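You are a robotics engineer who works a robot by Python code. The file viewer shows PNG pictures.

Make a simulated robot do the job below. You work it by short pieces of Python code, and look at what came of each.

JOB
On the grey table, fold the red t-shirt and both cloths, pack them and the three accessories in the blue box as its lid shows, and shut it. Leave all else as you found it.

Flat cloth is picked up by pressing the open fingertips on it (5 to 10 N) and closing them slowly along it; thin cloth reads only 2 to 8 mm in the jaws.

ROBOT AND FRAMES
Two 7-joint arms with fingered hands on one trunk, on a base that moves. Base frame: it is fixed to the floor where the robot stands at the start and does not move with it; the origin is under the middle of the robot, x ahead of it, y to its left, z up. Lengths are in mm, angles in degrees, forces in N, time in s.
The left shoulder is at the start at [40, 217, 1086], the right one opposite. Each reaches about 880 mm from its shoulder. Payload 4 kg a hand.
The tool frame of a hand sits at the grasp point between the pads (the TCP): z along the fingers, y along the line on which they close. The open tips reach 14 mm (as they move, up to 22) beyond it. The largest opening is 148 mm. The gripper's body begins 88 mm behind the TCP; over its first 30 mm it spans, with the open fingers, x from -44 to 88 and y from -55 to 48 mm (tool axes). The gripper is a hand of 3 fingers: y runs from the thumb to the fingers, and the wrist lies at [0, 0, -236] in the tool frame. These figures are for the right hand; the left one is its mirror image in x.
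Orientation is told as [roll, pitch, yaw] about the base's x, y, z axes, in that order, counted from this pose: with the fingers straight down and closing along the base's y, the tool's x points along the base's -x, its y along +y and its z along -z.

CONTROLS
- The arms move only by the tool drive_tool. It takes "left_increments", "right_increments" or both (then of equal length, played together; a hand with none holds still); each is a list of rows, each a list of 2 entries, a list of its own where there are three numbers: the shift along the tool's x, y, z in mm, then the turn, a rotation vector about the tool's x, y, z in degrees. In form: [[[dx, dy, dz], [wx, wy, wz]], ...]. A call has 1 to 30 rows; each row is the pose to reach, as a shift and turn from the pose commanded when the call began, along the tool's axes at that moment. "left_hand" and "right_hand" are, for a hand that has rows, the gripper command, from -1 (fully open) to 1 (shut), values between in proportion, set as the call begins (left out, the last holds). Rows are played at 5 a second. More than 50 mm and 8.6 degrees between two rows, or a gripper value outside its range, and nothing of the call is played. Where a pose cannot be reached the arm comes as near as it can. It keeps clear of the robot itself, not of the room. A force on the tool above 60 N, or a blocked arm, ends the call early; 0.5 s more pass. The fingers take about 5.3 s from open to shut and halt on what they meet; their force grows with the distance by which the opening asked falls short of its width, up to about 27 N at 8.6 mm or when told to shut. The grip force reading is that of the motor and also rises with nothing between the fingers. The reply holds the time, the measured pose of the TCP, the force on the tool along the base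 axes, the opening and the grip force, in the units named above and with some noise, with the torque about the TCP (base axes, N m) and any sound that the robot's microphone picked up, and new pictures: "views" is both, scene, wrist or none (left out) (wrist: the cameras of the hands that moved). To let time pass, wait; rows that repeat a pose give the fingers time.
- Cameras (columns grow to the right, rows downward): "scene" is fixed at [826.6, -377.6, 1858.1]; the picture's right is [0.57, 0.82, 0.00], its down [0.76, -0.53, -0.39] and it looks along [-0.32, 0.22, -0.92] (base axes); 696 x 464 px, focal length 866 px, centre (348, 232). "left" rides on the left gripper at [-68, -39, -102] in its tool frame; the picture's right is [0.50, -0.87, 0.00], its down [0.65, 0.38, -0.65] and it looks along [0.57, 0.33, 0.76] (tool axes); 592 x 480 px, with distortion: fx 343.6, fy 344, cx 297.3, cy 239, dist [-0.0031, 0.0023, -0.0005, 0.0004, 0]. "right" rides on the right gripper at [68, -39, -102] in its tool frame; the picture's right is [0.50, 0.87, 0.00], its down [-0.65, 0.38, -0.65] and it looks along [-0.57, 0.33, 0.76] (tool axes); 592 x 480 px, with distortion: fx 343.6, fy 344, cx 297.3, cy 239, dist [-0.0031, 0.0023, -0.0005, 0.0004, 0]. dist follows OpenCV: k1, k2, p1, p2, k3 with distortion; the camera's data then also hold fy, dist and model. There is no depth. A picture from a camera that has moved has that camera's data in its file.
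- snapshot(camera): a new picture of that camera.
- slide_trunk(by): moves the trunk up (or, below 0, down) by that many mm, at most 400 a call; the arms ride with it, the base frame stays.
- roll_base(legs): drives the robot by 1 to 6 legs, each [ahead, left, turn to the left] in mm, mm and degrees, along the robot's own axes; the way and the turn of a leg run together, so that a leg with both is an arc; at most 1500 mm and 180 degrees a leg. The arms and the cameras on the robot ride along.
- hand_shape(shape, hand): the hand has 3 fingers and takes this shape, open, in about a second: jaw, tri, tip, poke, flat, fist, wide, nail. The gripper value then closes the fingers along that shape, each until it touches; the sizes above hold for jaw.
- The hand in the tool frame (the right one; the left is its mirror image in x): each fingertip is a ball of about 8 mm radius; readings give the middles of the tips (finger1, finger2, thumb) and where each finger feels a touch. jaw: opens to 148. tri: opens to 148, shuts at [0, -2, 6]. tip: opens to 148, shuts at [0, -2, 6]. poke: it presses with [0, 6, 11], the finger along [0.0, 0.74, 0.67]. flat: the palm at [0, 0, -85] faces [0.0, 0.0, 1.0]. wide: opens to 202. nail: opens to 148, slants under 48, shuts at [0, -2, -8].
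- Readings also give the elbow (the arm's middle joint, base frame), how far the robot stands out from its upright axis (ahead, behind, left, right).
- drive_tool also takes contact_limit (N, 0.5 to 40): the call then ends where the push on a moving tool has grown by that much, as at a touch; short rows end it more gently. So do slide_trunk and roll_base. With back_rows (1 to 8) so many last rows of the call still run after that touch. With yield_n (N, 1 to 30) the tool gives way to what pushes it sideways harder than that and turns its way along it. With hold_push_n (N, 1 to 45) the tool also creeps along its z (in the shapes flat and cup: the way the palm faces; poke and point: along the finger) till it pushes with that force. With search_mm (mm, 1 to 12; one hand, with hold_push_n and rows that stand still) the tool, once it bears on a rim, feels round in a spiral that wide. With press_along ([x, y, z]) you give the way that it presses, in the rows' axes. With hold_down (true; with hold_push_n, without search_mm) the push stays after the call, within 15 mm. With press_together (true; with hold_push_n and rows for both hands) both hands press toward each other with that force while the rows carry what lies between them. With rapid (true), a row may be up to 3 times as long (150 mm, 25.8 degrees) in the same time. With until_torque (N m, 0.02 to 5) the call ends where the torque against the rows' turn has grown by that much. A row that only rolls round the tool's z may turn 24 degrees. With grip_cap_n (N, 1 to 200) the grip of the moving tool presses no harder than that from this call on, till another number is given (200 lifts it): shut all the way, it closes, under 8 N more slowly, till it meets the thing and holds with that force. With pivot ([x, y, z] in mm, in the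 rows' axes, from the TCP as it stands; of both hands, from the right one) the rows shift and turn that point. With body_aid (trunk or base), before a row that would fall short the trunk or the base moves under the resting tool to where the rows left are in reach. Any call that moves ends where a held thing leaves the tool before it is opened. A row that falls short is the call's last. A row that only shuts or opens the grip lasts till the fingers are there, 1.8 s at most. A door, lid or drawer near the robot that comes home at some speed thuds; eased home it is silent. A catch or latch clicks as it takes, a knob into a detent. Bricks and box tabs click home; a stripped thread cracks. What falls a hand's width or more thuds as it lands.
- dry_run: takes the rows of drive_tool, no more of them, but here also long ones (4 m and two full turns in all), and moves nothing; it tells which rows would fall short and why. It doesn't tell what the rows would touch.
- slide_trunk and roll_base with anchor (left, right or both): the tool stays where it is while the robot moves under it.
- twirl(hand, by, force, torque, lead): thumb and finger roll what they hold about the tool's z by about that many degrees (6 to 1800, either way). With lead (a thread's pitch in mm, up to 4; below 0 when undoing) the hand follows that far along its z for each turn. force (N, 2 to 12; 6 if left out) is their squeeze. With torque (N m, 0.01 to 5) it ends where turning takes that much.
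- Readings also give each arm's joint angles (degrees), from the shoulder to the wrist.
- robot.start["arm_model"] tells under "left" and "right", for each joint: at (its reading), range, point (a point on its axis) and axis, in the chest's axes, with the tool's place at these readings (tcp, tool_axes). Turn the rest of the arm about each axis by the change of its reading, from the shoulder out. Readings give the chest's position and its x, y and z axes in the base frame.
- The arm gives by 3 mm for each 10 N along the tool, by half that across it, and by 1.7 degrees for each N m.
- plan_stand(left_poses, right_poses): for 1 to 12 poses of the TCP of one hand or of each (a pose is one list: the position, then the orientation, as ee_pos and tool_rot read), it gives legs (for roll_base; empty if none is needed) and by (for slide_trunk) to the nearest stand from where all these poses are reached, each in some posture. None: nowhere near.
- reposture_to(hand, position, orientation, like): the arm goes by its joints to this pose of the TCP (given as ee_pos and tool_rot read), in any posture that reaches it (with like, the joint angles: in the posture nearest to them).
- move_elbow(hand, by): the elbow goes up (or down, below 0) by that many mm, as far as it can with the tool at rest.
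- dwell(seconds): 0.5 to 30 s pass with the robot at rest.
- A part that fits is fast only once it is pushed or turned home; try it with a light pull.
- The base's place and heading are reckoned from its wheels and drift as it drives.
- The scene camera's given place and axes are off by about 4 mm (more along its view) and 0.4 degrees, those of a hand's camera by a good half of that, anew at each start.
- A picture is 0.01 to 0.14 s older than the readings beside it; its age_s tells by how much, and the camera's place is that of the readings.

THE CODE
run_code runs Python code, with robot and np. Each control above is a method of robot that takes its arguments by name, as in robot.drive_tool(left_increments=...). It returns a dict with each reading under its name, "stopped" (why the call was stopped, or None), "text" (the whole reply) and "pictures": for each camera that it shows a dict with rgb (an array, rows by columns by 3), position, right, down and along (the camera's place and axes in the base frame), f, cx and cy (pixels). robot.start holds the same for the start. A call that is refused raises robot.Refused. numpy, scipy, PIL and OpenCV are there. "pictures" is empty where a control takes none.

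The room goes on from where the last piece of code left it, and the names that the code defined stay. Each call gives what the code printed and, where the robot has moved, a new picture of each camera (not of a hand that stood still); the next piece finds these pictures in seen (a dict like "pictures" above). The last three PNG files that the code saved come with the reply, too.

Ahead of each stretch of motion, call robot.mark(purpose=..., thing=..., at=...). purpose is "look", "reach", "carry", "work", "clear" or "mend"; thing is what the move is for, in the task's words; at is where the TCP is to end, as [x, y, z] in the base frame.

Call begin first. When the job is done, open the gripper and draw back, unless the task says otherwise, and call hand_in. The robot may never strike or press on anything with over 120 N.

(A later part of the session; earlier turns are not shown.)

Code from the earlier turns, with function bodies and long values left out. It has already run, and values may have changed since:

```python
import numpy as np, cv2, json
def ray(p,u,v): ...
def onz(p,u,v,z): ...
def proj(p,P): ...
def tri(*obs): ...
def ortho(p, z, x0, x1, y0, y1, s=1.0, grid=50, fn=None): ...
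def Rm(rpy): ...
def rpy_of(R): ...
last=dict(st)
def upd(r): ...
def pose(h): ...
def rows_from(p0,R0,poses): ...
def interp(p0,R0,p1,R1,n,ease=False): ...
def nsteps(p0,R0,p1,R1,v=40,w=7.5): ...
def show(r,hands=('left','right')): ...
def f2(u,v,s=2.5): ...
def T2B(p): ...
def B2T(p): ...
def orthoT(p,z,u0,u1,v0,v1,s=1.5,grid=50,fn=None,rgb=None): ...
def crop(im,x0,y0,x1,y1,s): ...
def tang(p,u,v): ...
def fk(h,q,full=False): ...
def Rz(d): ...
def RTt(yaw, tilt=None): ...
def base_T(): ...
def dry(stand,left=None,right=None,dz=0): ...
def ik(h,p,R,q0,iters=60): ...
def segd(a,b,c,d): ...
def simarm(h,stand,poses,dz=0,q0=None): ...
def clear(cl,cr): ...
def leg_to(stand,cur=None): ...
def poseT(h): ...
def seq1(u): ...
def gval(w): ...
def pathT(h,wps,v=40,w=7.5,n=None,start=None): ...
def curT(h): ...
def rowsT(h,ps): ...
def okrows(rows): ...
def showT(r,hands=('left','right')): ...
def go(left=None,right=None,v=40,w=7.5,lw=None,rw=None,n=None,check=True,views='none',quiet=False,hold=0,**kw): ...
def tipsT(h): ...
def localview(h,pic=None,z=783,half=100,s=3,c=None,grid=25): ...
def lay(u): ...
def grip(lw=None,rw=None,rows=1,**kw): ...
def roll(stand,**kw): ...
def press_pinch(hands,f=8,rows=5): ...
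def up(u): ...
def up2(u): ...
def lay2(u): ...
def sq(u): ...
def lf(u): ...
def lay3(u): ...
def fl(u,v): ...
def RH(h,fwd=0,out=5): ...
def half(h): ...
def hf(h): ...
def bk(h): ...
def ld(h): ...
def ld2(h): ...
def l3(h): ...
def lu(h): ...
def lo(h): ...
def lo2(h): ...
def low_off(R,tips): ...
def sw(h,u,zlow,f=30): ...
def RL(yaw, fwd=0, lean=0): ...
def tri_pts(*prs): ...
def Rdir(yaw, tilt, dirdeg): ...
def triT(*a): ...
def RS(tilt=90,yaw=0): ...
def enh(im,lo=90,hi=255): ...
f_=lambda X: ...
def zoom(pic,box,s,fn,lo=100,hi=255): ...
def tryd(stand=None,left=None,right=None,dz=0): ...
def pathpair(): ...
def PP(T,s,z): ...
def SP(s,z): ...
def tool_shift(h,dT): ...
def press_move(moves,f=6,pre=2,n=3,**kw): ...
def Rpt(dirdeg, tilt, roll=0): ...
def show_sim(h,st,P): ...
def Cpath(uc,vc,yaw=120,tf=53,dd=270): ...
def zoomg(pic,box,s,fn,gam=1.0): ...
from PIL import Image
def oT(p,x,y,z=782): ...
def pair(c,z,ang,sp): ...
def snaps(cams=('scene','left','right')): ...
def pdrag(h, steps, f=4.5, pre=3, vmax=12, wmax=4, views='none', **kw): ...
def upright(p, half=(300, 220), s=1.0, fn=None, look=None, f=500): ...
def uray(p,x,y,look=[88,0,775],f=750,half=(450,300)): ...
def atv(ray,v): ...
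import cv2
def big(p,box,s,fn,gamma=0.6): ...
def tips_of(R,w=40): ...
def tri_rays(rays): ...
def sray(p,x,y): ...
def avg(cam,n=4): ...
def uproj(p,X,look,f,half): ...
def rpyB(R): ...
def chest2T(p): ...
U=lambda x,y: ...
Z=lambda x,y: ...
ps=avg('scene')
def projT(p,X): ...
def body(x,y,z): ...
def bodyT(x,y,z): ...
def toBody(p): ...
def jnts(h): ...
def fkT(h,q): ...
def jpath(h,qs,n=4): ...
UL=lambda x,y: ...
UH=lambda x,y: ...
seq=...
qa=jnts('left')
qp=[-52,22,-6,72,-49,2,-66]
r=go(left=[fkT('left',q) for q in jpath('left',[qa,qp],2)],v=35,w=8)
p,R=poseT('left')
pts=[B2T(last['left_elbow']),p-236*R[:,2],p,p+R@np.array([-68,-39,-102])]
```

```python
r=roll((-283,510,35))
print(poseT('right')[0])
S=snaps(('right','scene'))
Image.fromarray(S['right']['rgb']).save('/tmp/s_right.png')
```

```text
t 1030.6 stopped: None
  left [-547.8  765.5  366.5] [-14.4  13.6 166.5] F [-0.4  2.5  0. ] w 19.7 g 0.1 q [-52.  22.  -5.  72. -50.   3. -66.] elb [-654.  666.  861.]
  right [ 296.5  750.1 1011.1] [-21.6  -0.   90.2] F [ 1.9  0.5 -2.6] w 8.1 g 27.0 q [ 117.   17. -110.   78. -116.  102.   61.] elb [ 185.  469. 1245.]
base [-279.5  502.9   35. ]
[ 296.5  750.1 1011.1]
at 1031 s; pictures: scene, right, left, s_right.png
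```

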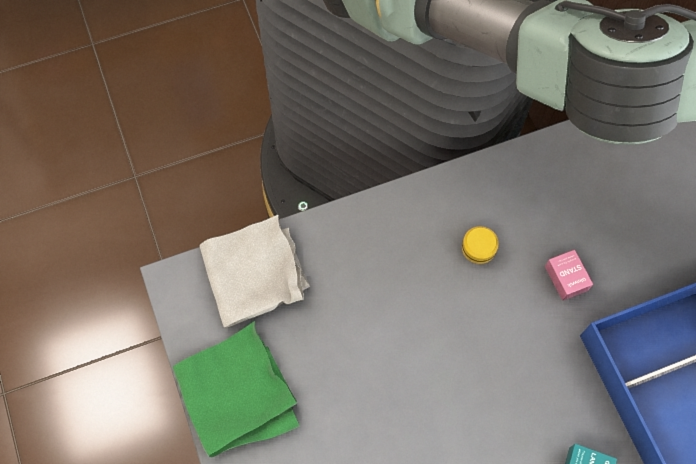

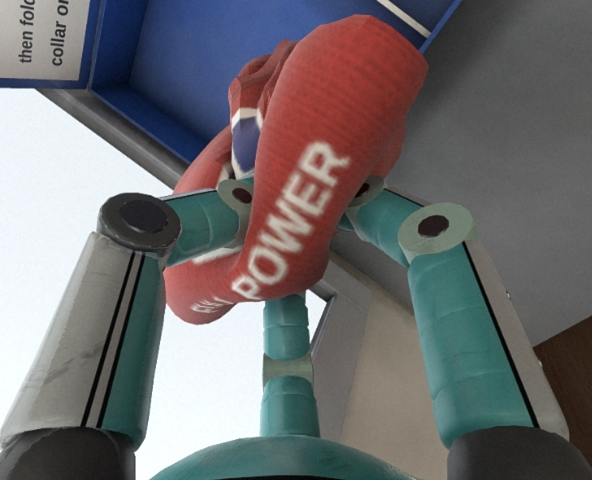

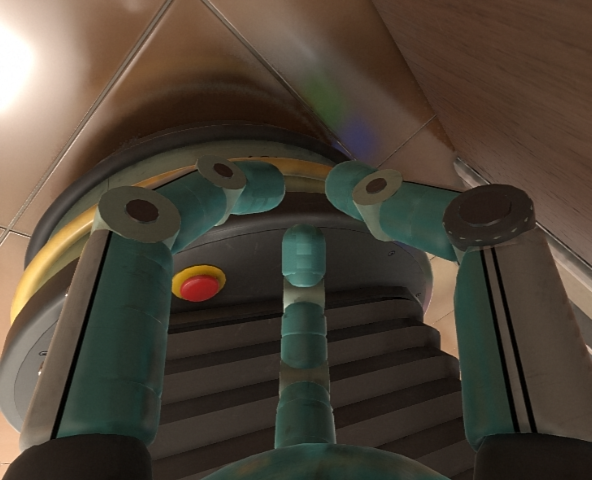

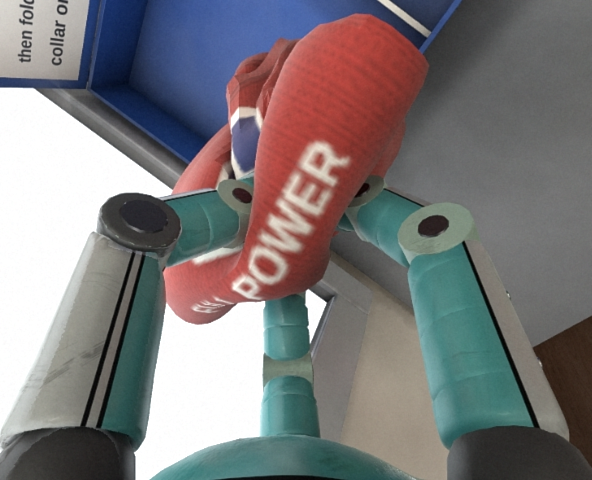

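```python
pr=avg('right')
print('divider/near wall',oT(pr,428,35,820),'divider',oT(pr,382,1,820))
print('near rim outer',oT(pr,463,0,836),oT(pr,424,55,836))
print('far-left rim',oT(pr,92,91,836),'far rim',oT(pr,112,2,836),'left rim',oT(pr,188,164,836))
print('far-left floor',oT(pr,130,86,784),'far floor',oT(pr,150,0,784),'left floor',oT(pr,205,140,784))
print('yellow', oT(ps,481,243,815))
Image.fromarray(np.clip(255*(pr['rgb'][:240]/255)**0.7,0,255).astype('uint8')).resize((1184,480),Image.BICUBIC).save('/tmp/z1.png')
```

```text
divider/near wall [300.2 678.8 820. ] divider [341.  679.5 820. ]
near rim outer [295.  653.5 836. ] [294.1 689.4 836. ]
far-left rim [537.5 881.6 836. ] far rim [534. 795. 836.] left rim [419.2 883.5 836. ]
far-left floor [537.  881.8 784. ] far floor [538.4 790.9 784. ] left floor [434.3 879.9 784. ]
yellow [142.3 425.2 815. ]
at 1033 s; pictures: z1.png
```

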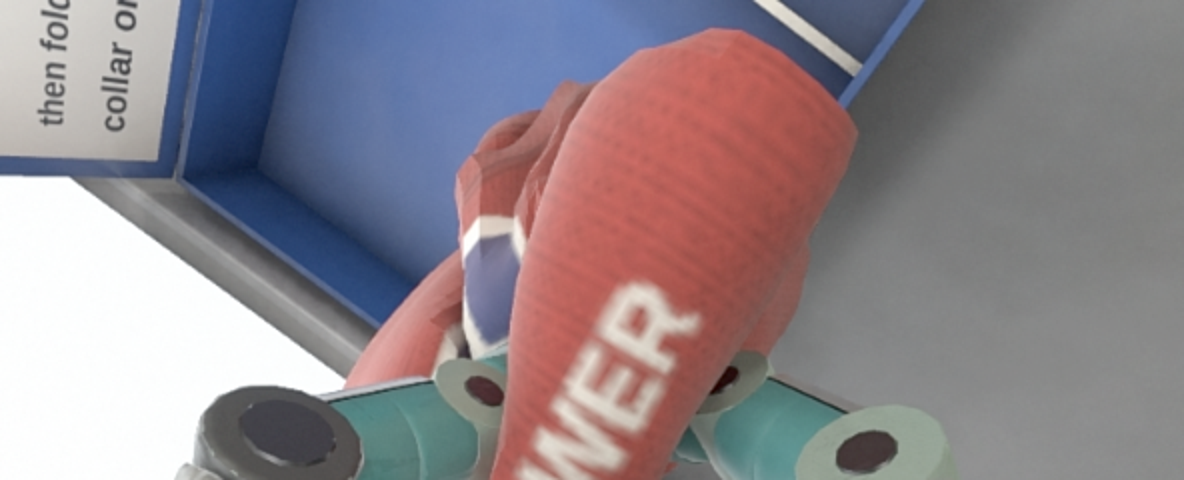

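```python
seq=[((380,775,1010),RL(90,36)),((450,781,985),RL(90,45)),((466,781,945),RL(90,45))]
full=seq+[((460,781,905),RL(90,45)),((432,781,865),RL(90,46)),((392,781,828),RL(90,47))]
print(tryd(None,right=full)); show_sim('right',base_T(),full)
r=go(right=seq,v=20,w=6,views='both',hold=1)
pr=r['pictures']['right']
upright(pr,(450,350),fn='/tmp/z1.png',look=[495,790,860],f=420)
```

```text
every row is in reach
     [ 380  775 1010] [113, 13, -115, 69, -126, 95, 61] 0.0 elb [185, 503, 1228] wr [241, 775, 1201]
     [450 781 985] [107, 11, -118, 58, -133, 86, 63] 0.0 elb [190, 520, 1189] wr [283, 781, 1152]
     [466 781 945] [102, 10, -118, 54, -134, 82, 64] 0.0 elb [194, 526, 1159] wr [299, 781, 1112]
     [460 781 905] [99, 10, -119, 56, -137, 81, 69] 0.0 elb [198, 527, 1139] wr [293, 781, 1072]
     [432 781 865] [97, 10, -121, 64, -142, 82, 78] 0.1 elb [199, 527, 1126] wr [262, 781, 1029]
     [392 781 828] [96, 9, -124, 72, -148, 85, 88] 0.1 elb [197, 532, 1114] wr [220, 781, 989]
t 1036.3 stopped: None
  right [465.7 780.7 944.9] [-45.2   0.   89.8] F [ 2.8  1.4 -1.8] w 7.8 g 26.7 q [ 102.    9. -118.   52. -134.   82.   63.] elb [ 188.  526. 1158.]
at 1036 s; pictures: scene, right, z1.png
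```

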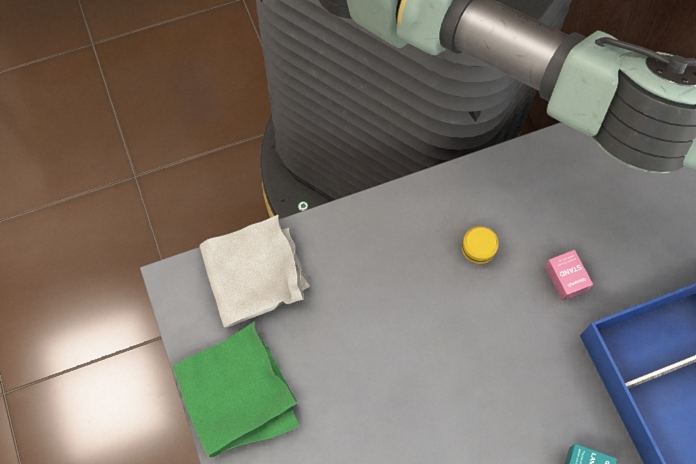

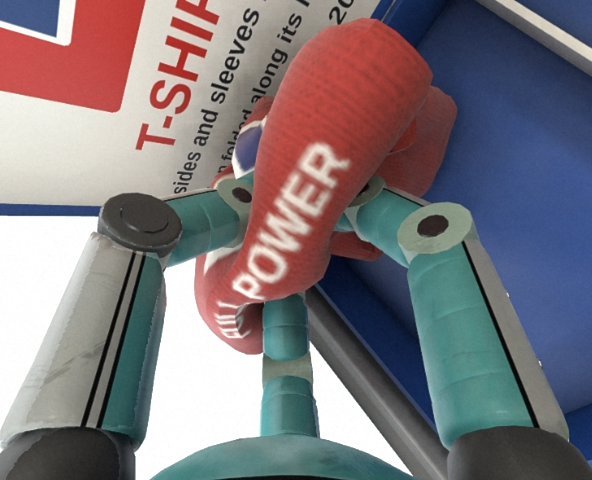

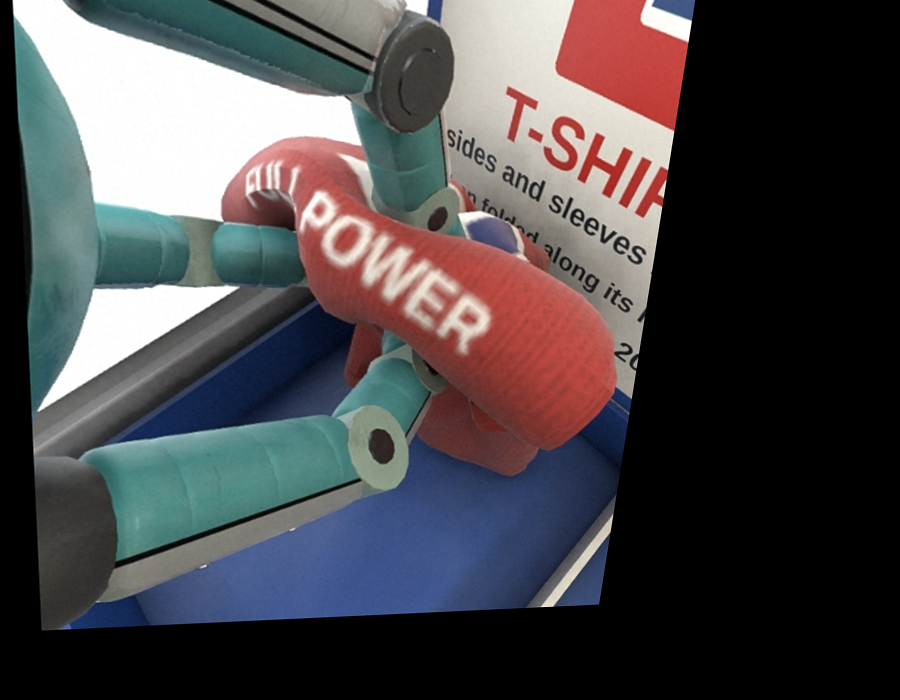

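```python
print([ (z,oT(pr,455,105,z)[:2].tolist(),oT(pr,425,195,z)[:2].tolist(),oT(pr,375,260,z)[:2].tolist()) for z in (790,805,820)])
r=go(right=[((458,781,912),RL(90,45)),((432,781,870),RL(90,46))],v=14,views='wrist',quiet=True)
upright(r['pictures']['right'],(450,350),fn='/tmp/z2.png',look=[470,790,815],f=400)
r=go(right=[((410,781,845),RL(90,47)),((396,781,831),RL(90,47))],v=12,views='both',contact_limit=6)
pr=r['pictures']['right']
upright(pr,(450,350),fn='/tmp/z1.png',look=[425,790,800],f=380)
```

```text
[(790, [491.2, 731.3], [464.1, 787.1], [456.3, 853.7]), (805, [487.1, 730.3], [461.5, 782.8], [454.2, 845.4]), (820, [482.9, 729.2], [459.0, 778.4], [452.1, 837.2])]
t 1042.2 stopped: None
  right [396.2 780.8 831.6] [-46.8  -0.1  89.9] F [ 2.8  0.9 -1.5] w 7.8 g 27.0 q [  96.   10. -122.   70. -147.   85.   86.] elb [ 193.  528. 1113.]
at 1042 s; pictures: scene, right, z2.png, z1.png
```

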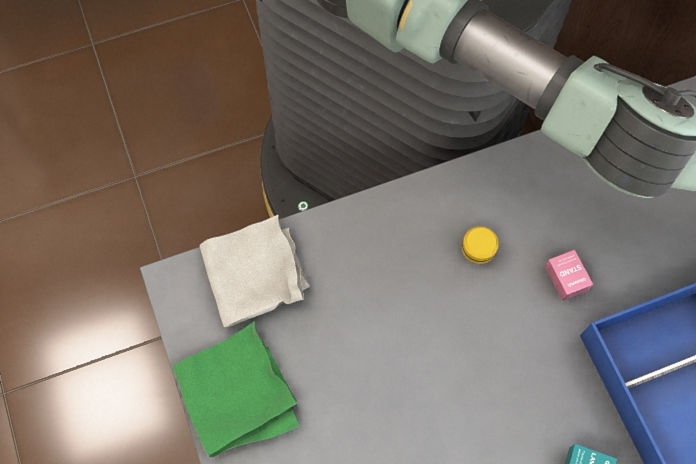

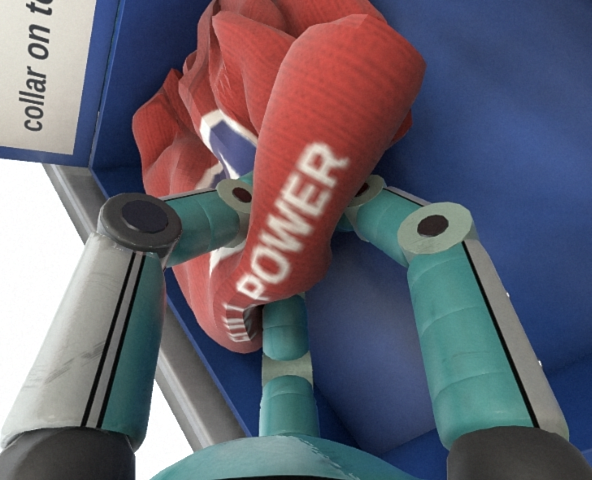

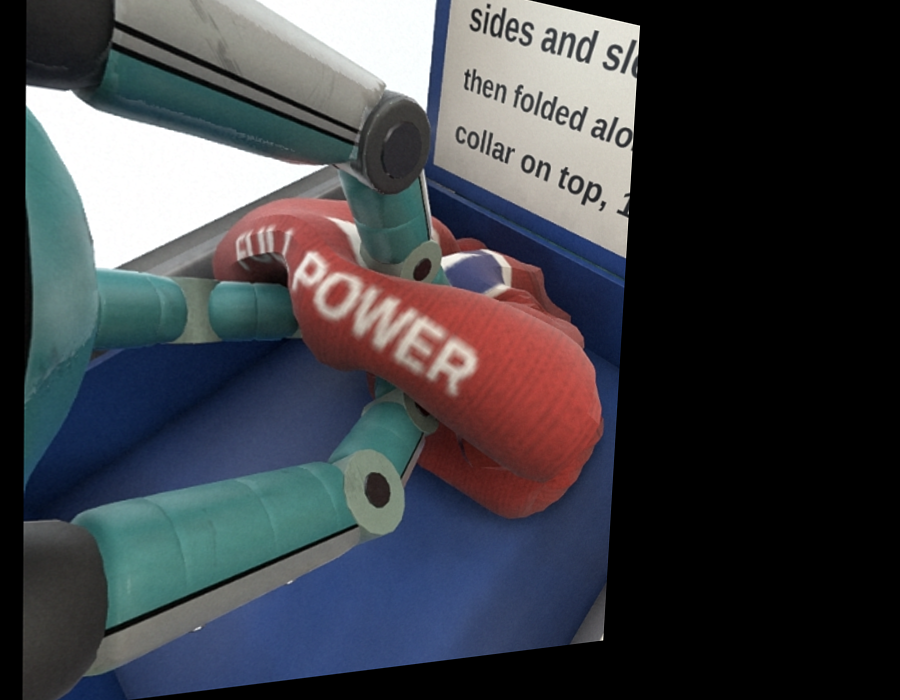

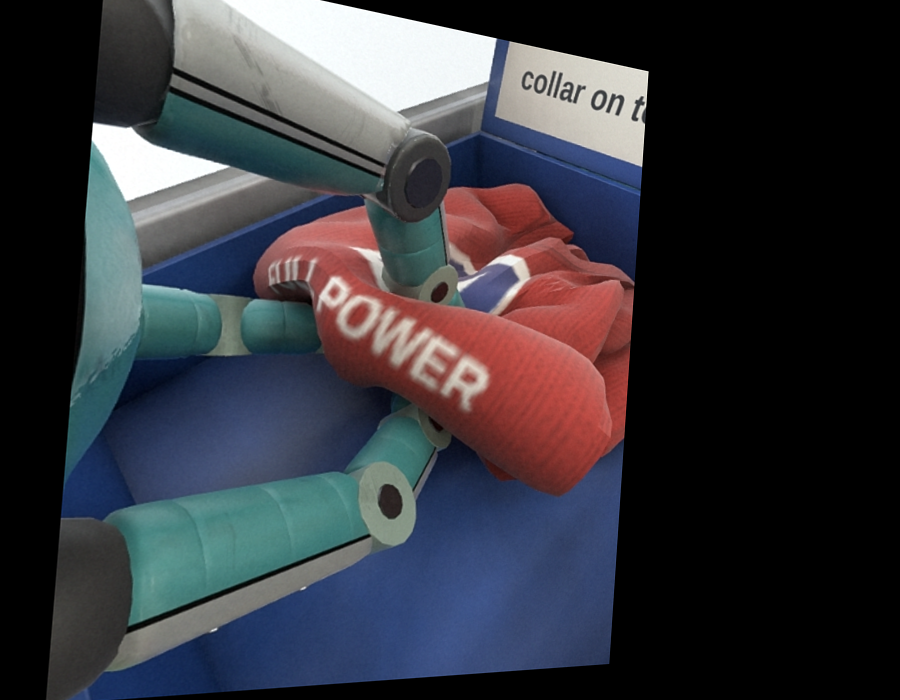

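```python
r=go(right=[((381,781,826),RL(90,46))],v=6,contact_limit=5)
robot.mark(purpose='clear',thing='red t-shirt',at=T2B([330,781,930]).tolist())
r=grip(None,96,rows=3,views='wrist')
pr=r['pictures']['right']
upright(pr,(450,350),fn='/tmp/z1.png',look=[410,790,800],f=380); print(tipsT('right'))
```

```text
t 1043.5 stopped: None
  right [381.1 780.7 826.4] [-46.    0.2  89.9] F [ 2.6  1.1 -2. ] w 7.8 g 26.7 q [  96.    9. -123.   72. -147.   86.   87.] elb [ 192.  529. 1114.]
t 1045.0 stopped: None
  right [380.6 780.3 826.1] [-46.    0.2  89.9] F [ 2.5  1.1 -1.4] w 96.9 g 0.1 q [  96.    9. -123.   73. -148.   86.   87.] elb [ 192.  529. 1115.]
[array([364.5, 732. , 802.2]), array([365.4, 828.9, 801.5]), array([424.1, 779.9, 862.1])]
at 1045 s; pictures: scene, right, z1.png
```

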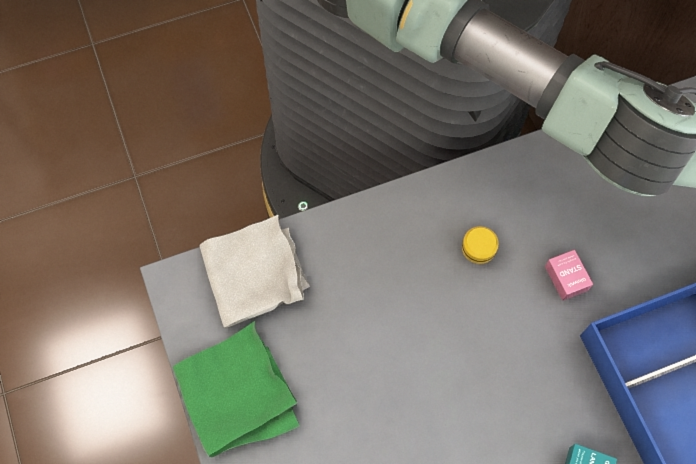

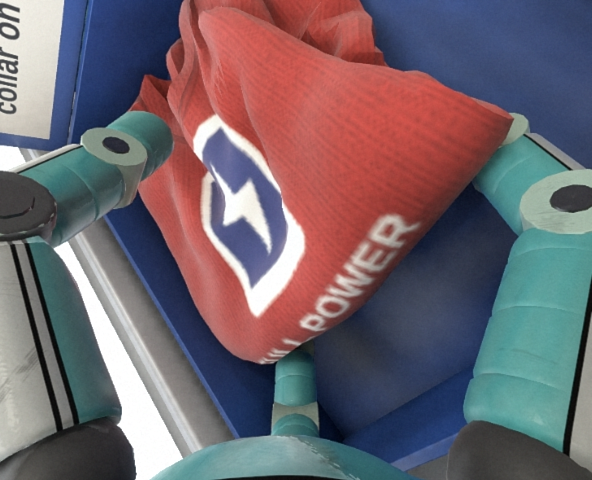

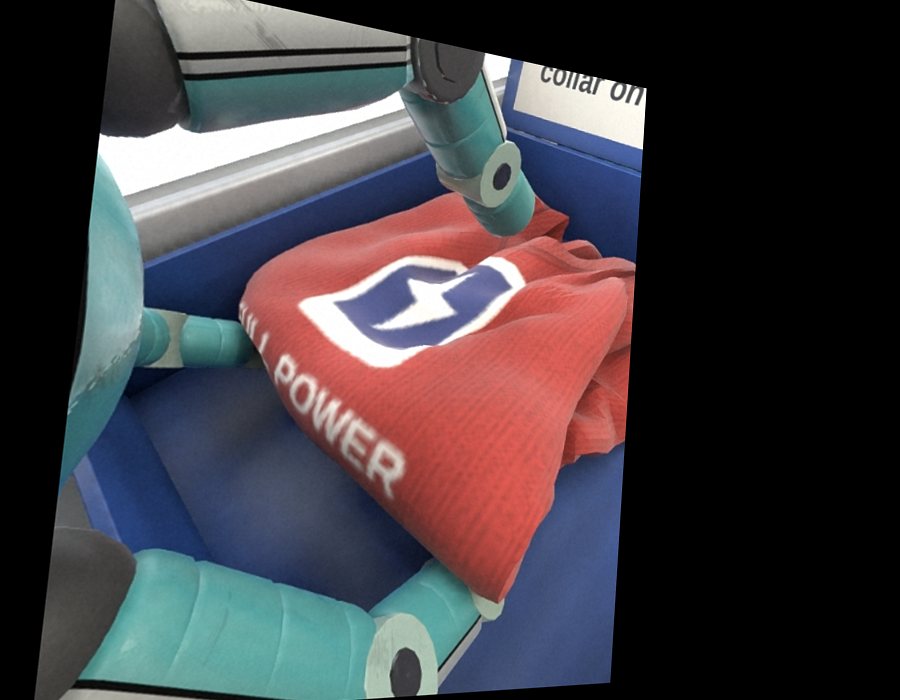

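```python
r=go(right=[((368,781,841),RL(90,45)),((345,781,866),RL(90,42)),((335,781,885),RL(90,38))],v=10,contact_limit=5,views='wrist')
upright(r['pictures']['right'],(450,350),fn='/tmp/z2.png',look=[410,790,800],f=480)
r=go(right=[((380,775,950),RL(75,25))],v=25,views='both')
pr=r['pictures']['right']
Image.fromarray(localview('right',pr,half=135,s=3.4,c=(420,781),z=800)).save('/tmp/z1.png')
```

```text
t 1048.6 stopped: None
  right [334.5 781.2 884.8] [-38.   -0.1  90. ] F [ 2.4  1.  -2.2] w 96.9 g 0.0 q [ 104.   11. -118.   80. -138.   92.   81.] elb [ 192.  515. 1165.]
t 1050.2 stopped: None
  right [379.6 774.7 950.3] [-24.   -6.3  76.5] F [ 1.9  1.  -2.1] w 96.9 g 0.0 q [ 106.   13. -110.   59. -122.   96.   67.] elb [ 192.  507. 1181.]
at 1050 s; pictures: scene, right, z2.png, z1.png
```

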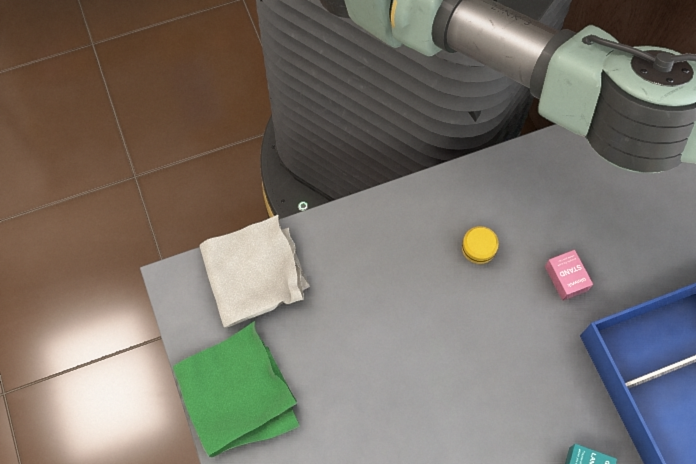

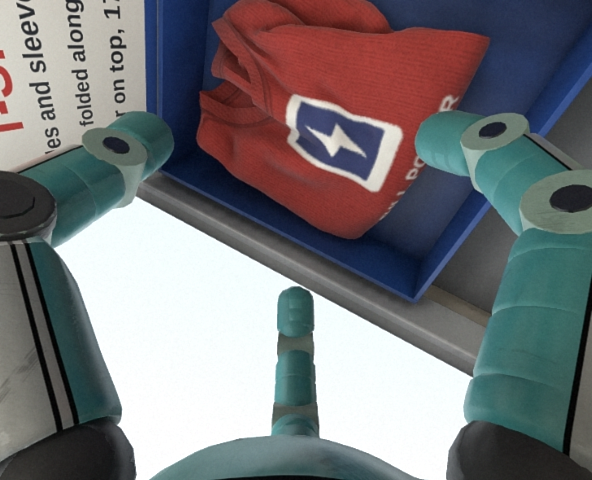

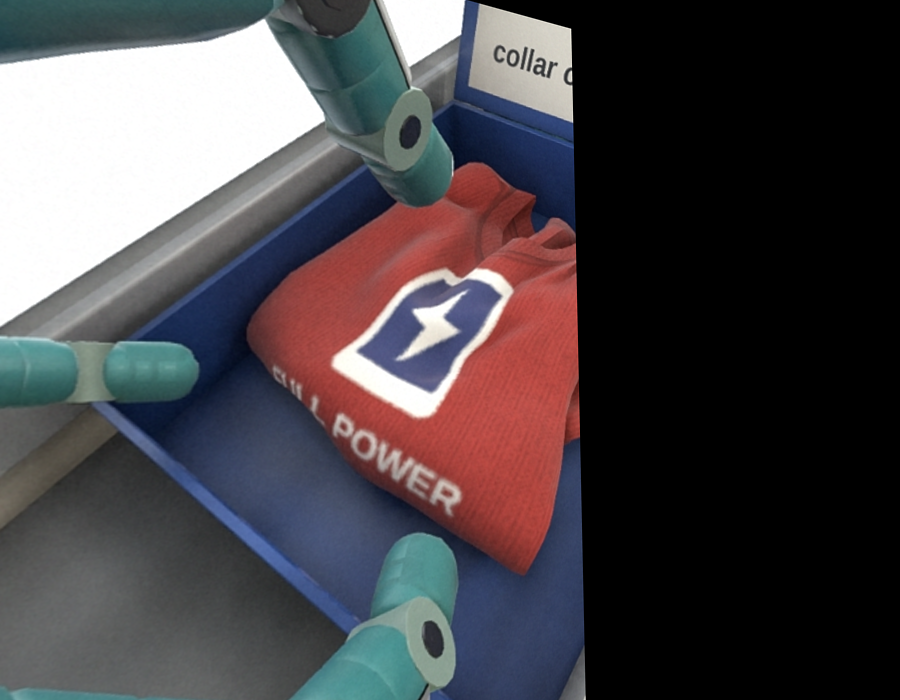

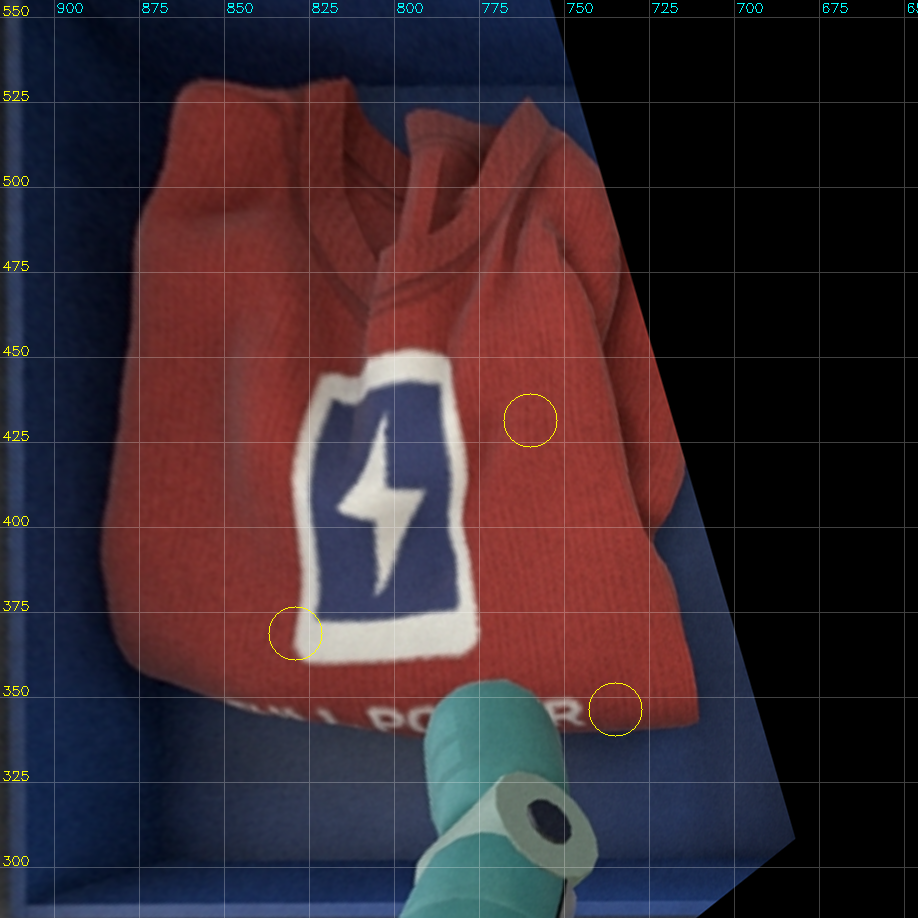

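```python
pr_a=pr
robot.mark(purpose='reach',thing='red t-shirt',at=T2B([490,745,810]).tolist())
r=go(right=[((450,725,915),RL(70,30))],v=25,rw=10,hold=8,views='both')
pr=r['pictures']['right']
Image.fromarray(localview('right',pr,half=115,s=4,c=(440,770),z=805)).save('/tmp/z1.png')
upright(pr,(450,350),fn='/tmp/z2.png',look=[470,765,805],f=700)
```

```text
t 1052.8 stopped: None
  right [449.9 724.2 914.8] [-28.3  -9.7  72.4] F [ 1.6  0.7 -1.4] w 8.9 g 0.0 q [ 101.   19. -110.   58. -127.   88.   72.] elb [ 215.  470. 1152.]
at 1053 s; pictures: scene, right, z1.png, z2.png
```

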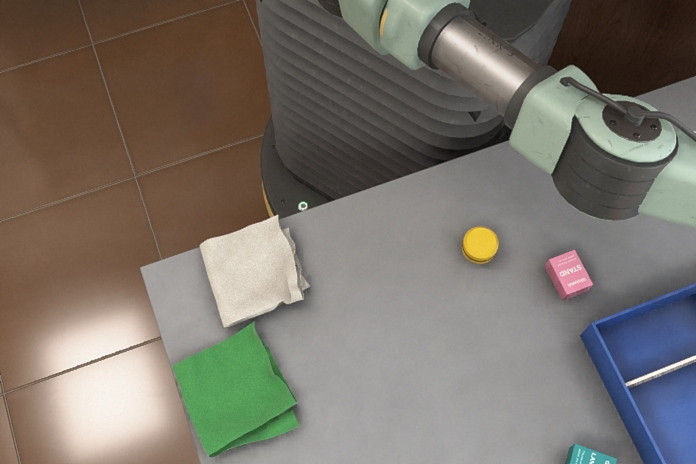

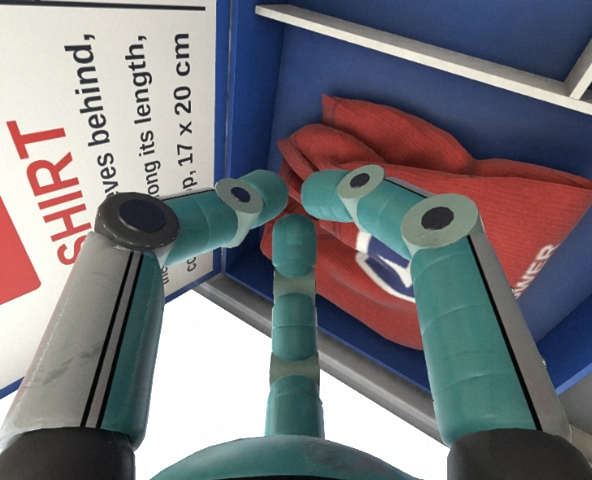

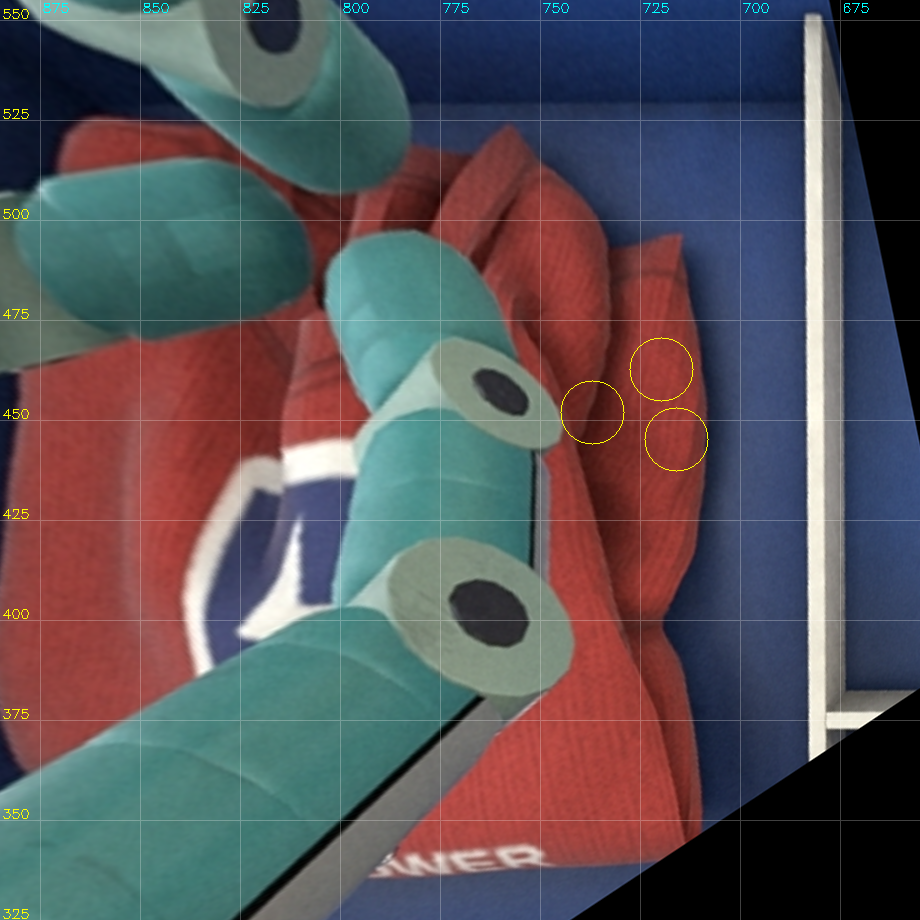

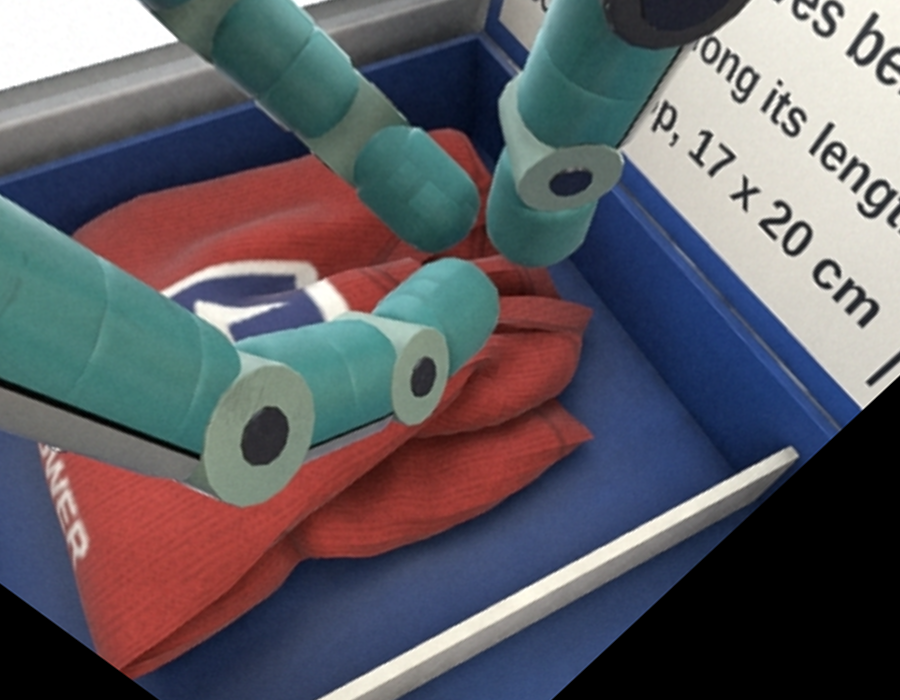

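```python
print('collar tip',triT((pr_a,214,24),(pr,278,141)))
print('print corner near-left',triT((pr_a,376,191),(pr,412,301)))
print('spine right corner',triT((pr_a,490,38),(pr,591,181)))
print('print far-left',triT((pr_a,288,143),(pr,357,262)))
def cmp(p,box,s):
    return cv2.resize(np.clip(255*(p['rgb'][box[1]:box[3],box[0]:box[2]]/255)**0.7,0,255).astype('uint8'),None,fx=s,fy=s,interpolation=cv2.INTER_CUBIC)
Image.fromarray(cmp(pr_a,(180,0,500,250),3)).save('/tmp/z1.png'); Image.fromarray(cmp(pr,(250,80,592,360),3)).save('/tmp/z2.png')
```

```text
collar tip (array([528.5, 762.4, 793.5]), [0.3, 0.3])
print corner near-left (array([374.8, 832.6, 800.8]), [14.2, 14.2])
spine right corner (array([343.2, 711.7, 796.2]), [1.2, 1.2])
print far-left (array([435.8, 812. , 820.7]), [0.1, 0.1])
at 1053 s; pictures: z1.png, z2.png
```

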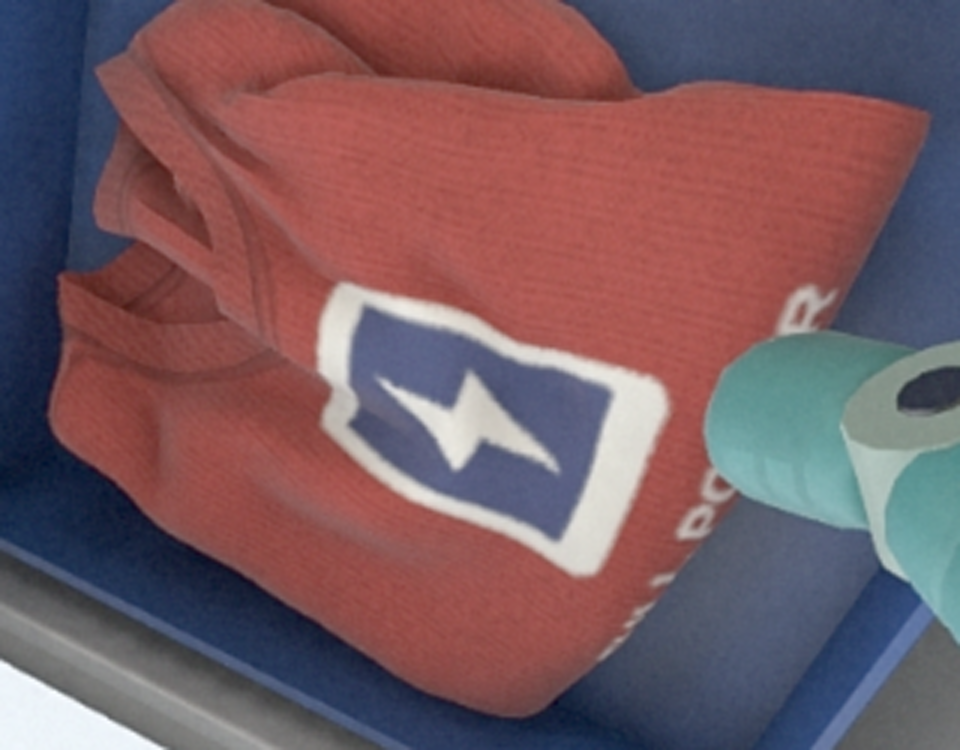

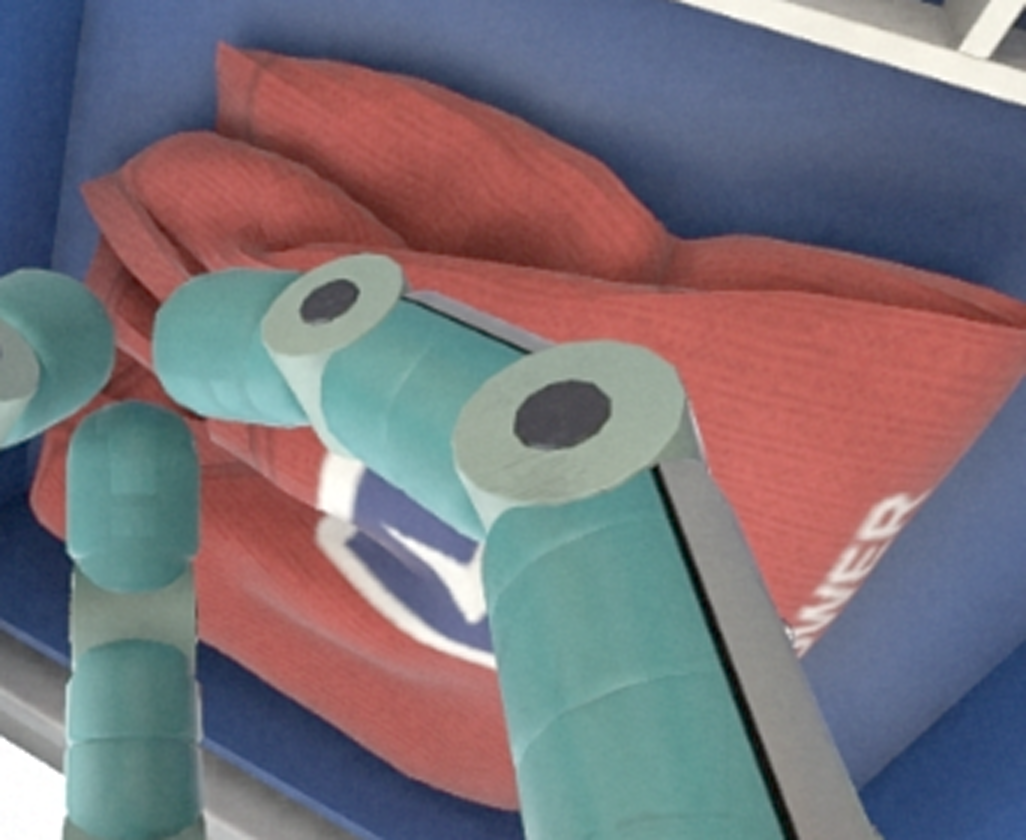

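```python
RSm=RL(32,33)
seq=[((490,745,860),RL(45,33)),((506,749,822),RSm)]
print(tryd(None,right=seq+[((506,749,800),RSm),((507,720,800),RSm)]))
r=go(right=seq,v=22,views='wrist'); print(tipsT('right'))
upright(r['pictures']['right'],(450,350),fn='/tmp/z2.png',look=[500,750,800],f=520)
robot.mark(purpose='work',thing='red t-shirt',at=T2B([507,720,800]).tolist())
r=go(right=[((506,749,796),RSm)],v=4,contact_limit=3); print(tipsT('right'))
p=poseT('right')[0]
r=go(right=[((507,721,p[2]+0.7),RSm)],v=6,views='wrist',contact_limit=8)
r=go(right=[((497,721,835),RSm),((440,740,930),RL(60,28))],v=25,rw=90,views='both')
pr=r['pictures']['right']
Image.fromarray(localview('right',pr,half=115,s=4,c=(440,780),z=803)).save('/tmp/z1.png')
```

```text
right hand would fall short: row 3 (row 3: the arm is stretched; short by 19.0 mm and 0.0 degrees; another posture of the arm reaches the last pose; with body_aid the robot looks for a place from which the rows are in reach)
t 1054.7 stopped: None
  right [505.6 749.2 821.9] [-18.9 -27.3  36.7] F [ 1.9  1.2 -2.1] w 9.2 g 0.0 q [  84.    1. -100.   10. -127.   71.   91.] elb [ 158.  576. 1052.]
[array([497.9, 749.9, 809.2]), array([514.7, 760.1, 820.3]), array([515.1, 738. , 820.8])]
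Traceback (most recent call last):
  File "code356", line 7, in <module>
    r=go(right=[((506,749,796),RSm)],v=4,contact_limit=3); print(tipsT('right'))
  File "code16", line 45, in go
    if 'fall short' in t: raise RuntimeError('DRY: '+t)
                          ^^^^^^^^^^^^^^^^^^^^^^^^^^^^^
RuntimeError: DRY: right hand would fall short: row 4, 5, 6, 7, 8 (row 4: the arm is stretched; short by 4.0 mm and 0.0 degrees; the last pose is in reach with the trunk moved by -50.0 mm; with body_aid the robot looks for a place from which the rows are in reach)
right fingertips at the last pose, as now bent (base frame): [[1001.0, 236.0, 784.0], [1019.0, 243.0, 794.0], [1014.0, 221.0, 795.0]]
at 1055 s; pictures: scene, right, z2.png
```

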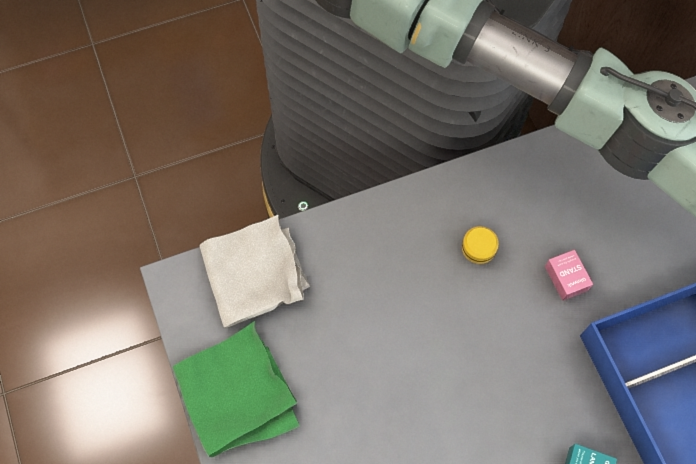

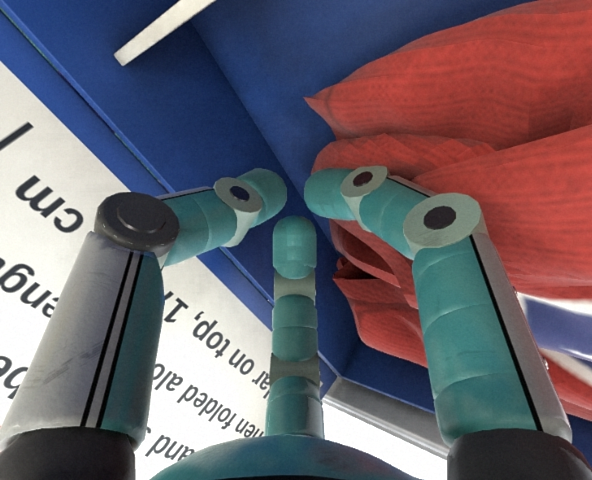

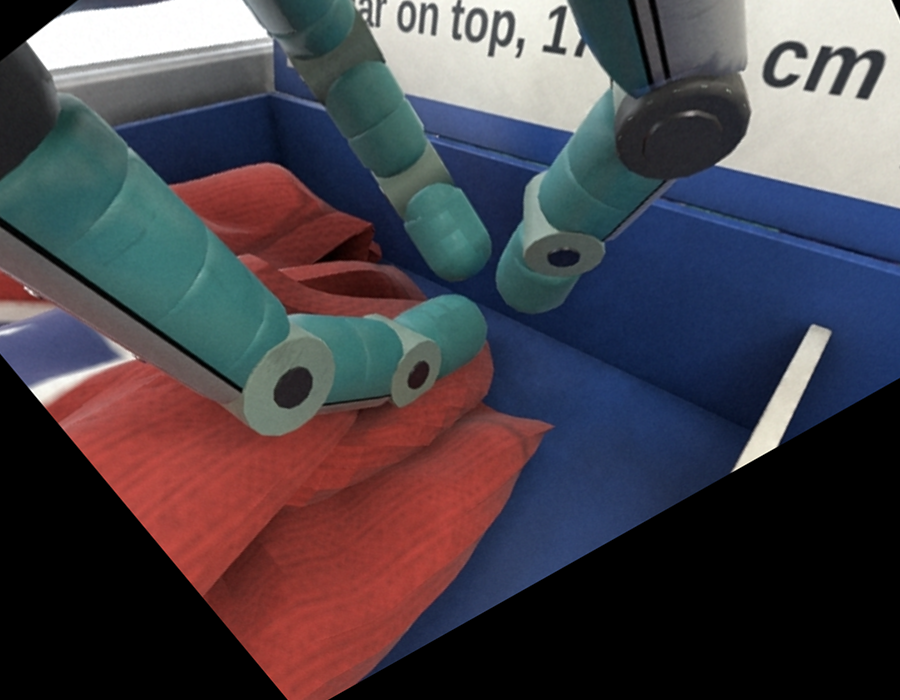

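```python
RSm=RL(32,34,-16)
print(tips_of(RSm,9)[0])
print(tryd(None,right=[((512,748,820),RSm),((512,748,804),RSm),((513,720,804),RSm)]))
r=go(right=[((512,748,820),RSm)],v=12,w=6,quiet=True); print(tipsT('right'))
r=go(right=[((512,748,803),RSm)],v=4,contact_limit=3); print(tipsT('right'))
p=poseT('right')[0]
r=go(right=[((513,721,p[2]+0.5),RSm)],v=6,views='wrist',contact_limit=8)
upright(r['pictures']['right'],(450,350),fn='/tmp/z2.png',look=[500,740,800],f=520)
r=go(right=[((497,718,840),RSm),((430,745,935),RL(65,28))],v=25,rw=90,views='both')
pr=r['pictures']['right']
Image.fromarray(localview('right',pr,half=115,s=4,c=(440,780),z=803)).save('/tmp/z1.png')
```

```text
[array([ -7.,   1., -12.]), array([ 6., 12.,  1.]), array([10., -8., -4.])]
every row is in reach
[array([504.3, 750. , 808. ]), array([519.3, 759.8, 821.6]), array([523.1, 738.5, 817. ])]
t 1057.6 stopped: stopped in row 5 (right hand): the force on the tool changed by as much as was asked; the commanded pose now lies on the row's line, as far along as the tool got
  right [512.2 747.7 808.6] [ -7.  -36.3  39.3] F [ 1.7  0.9 -0.9] w 8.9 g 0.0 q [  83.   21.  -97.   45. -128.   58.  108.] elb [ 220.  461. 1050.]
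[array([505. , 749.5, 796.8]), array([519.6, 759.8, 809.8]), array([523.3, 738.6, 805.2])]
t 1060.0 stopped: None
  right [512.9 721.3 809.1] [ -7.6 -36.5  39.6] F [ 1.8  0.6 -2.6] w 9.5 g 0.0 q [  84.   26.  -98.   53. -131.   58.  112.] elb [ 230.  430. 1053.]
t 1063.0 stopped: None
  right [429.2 745.5 934.6] [-26.1 -11.8  67.6] F [ 1.8  1.1 -2.3] w 90.5 g 0.0 q [ 104.   16. -112.   57. -124.   89.   77.] elb [ 204.  487. 1168.]
at 1063 s; pictures: scene, right, z2.png, z1.png
```

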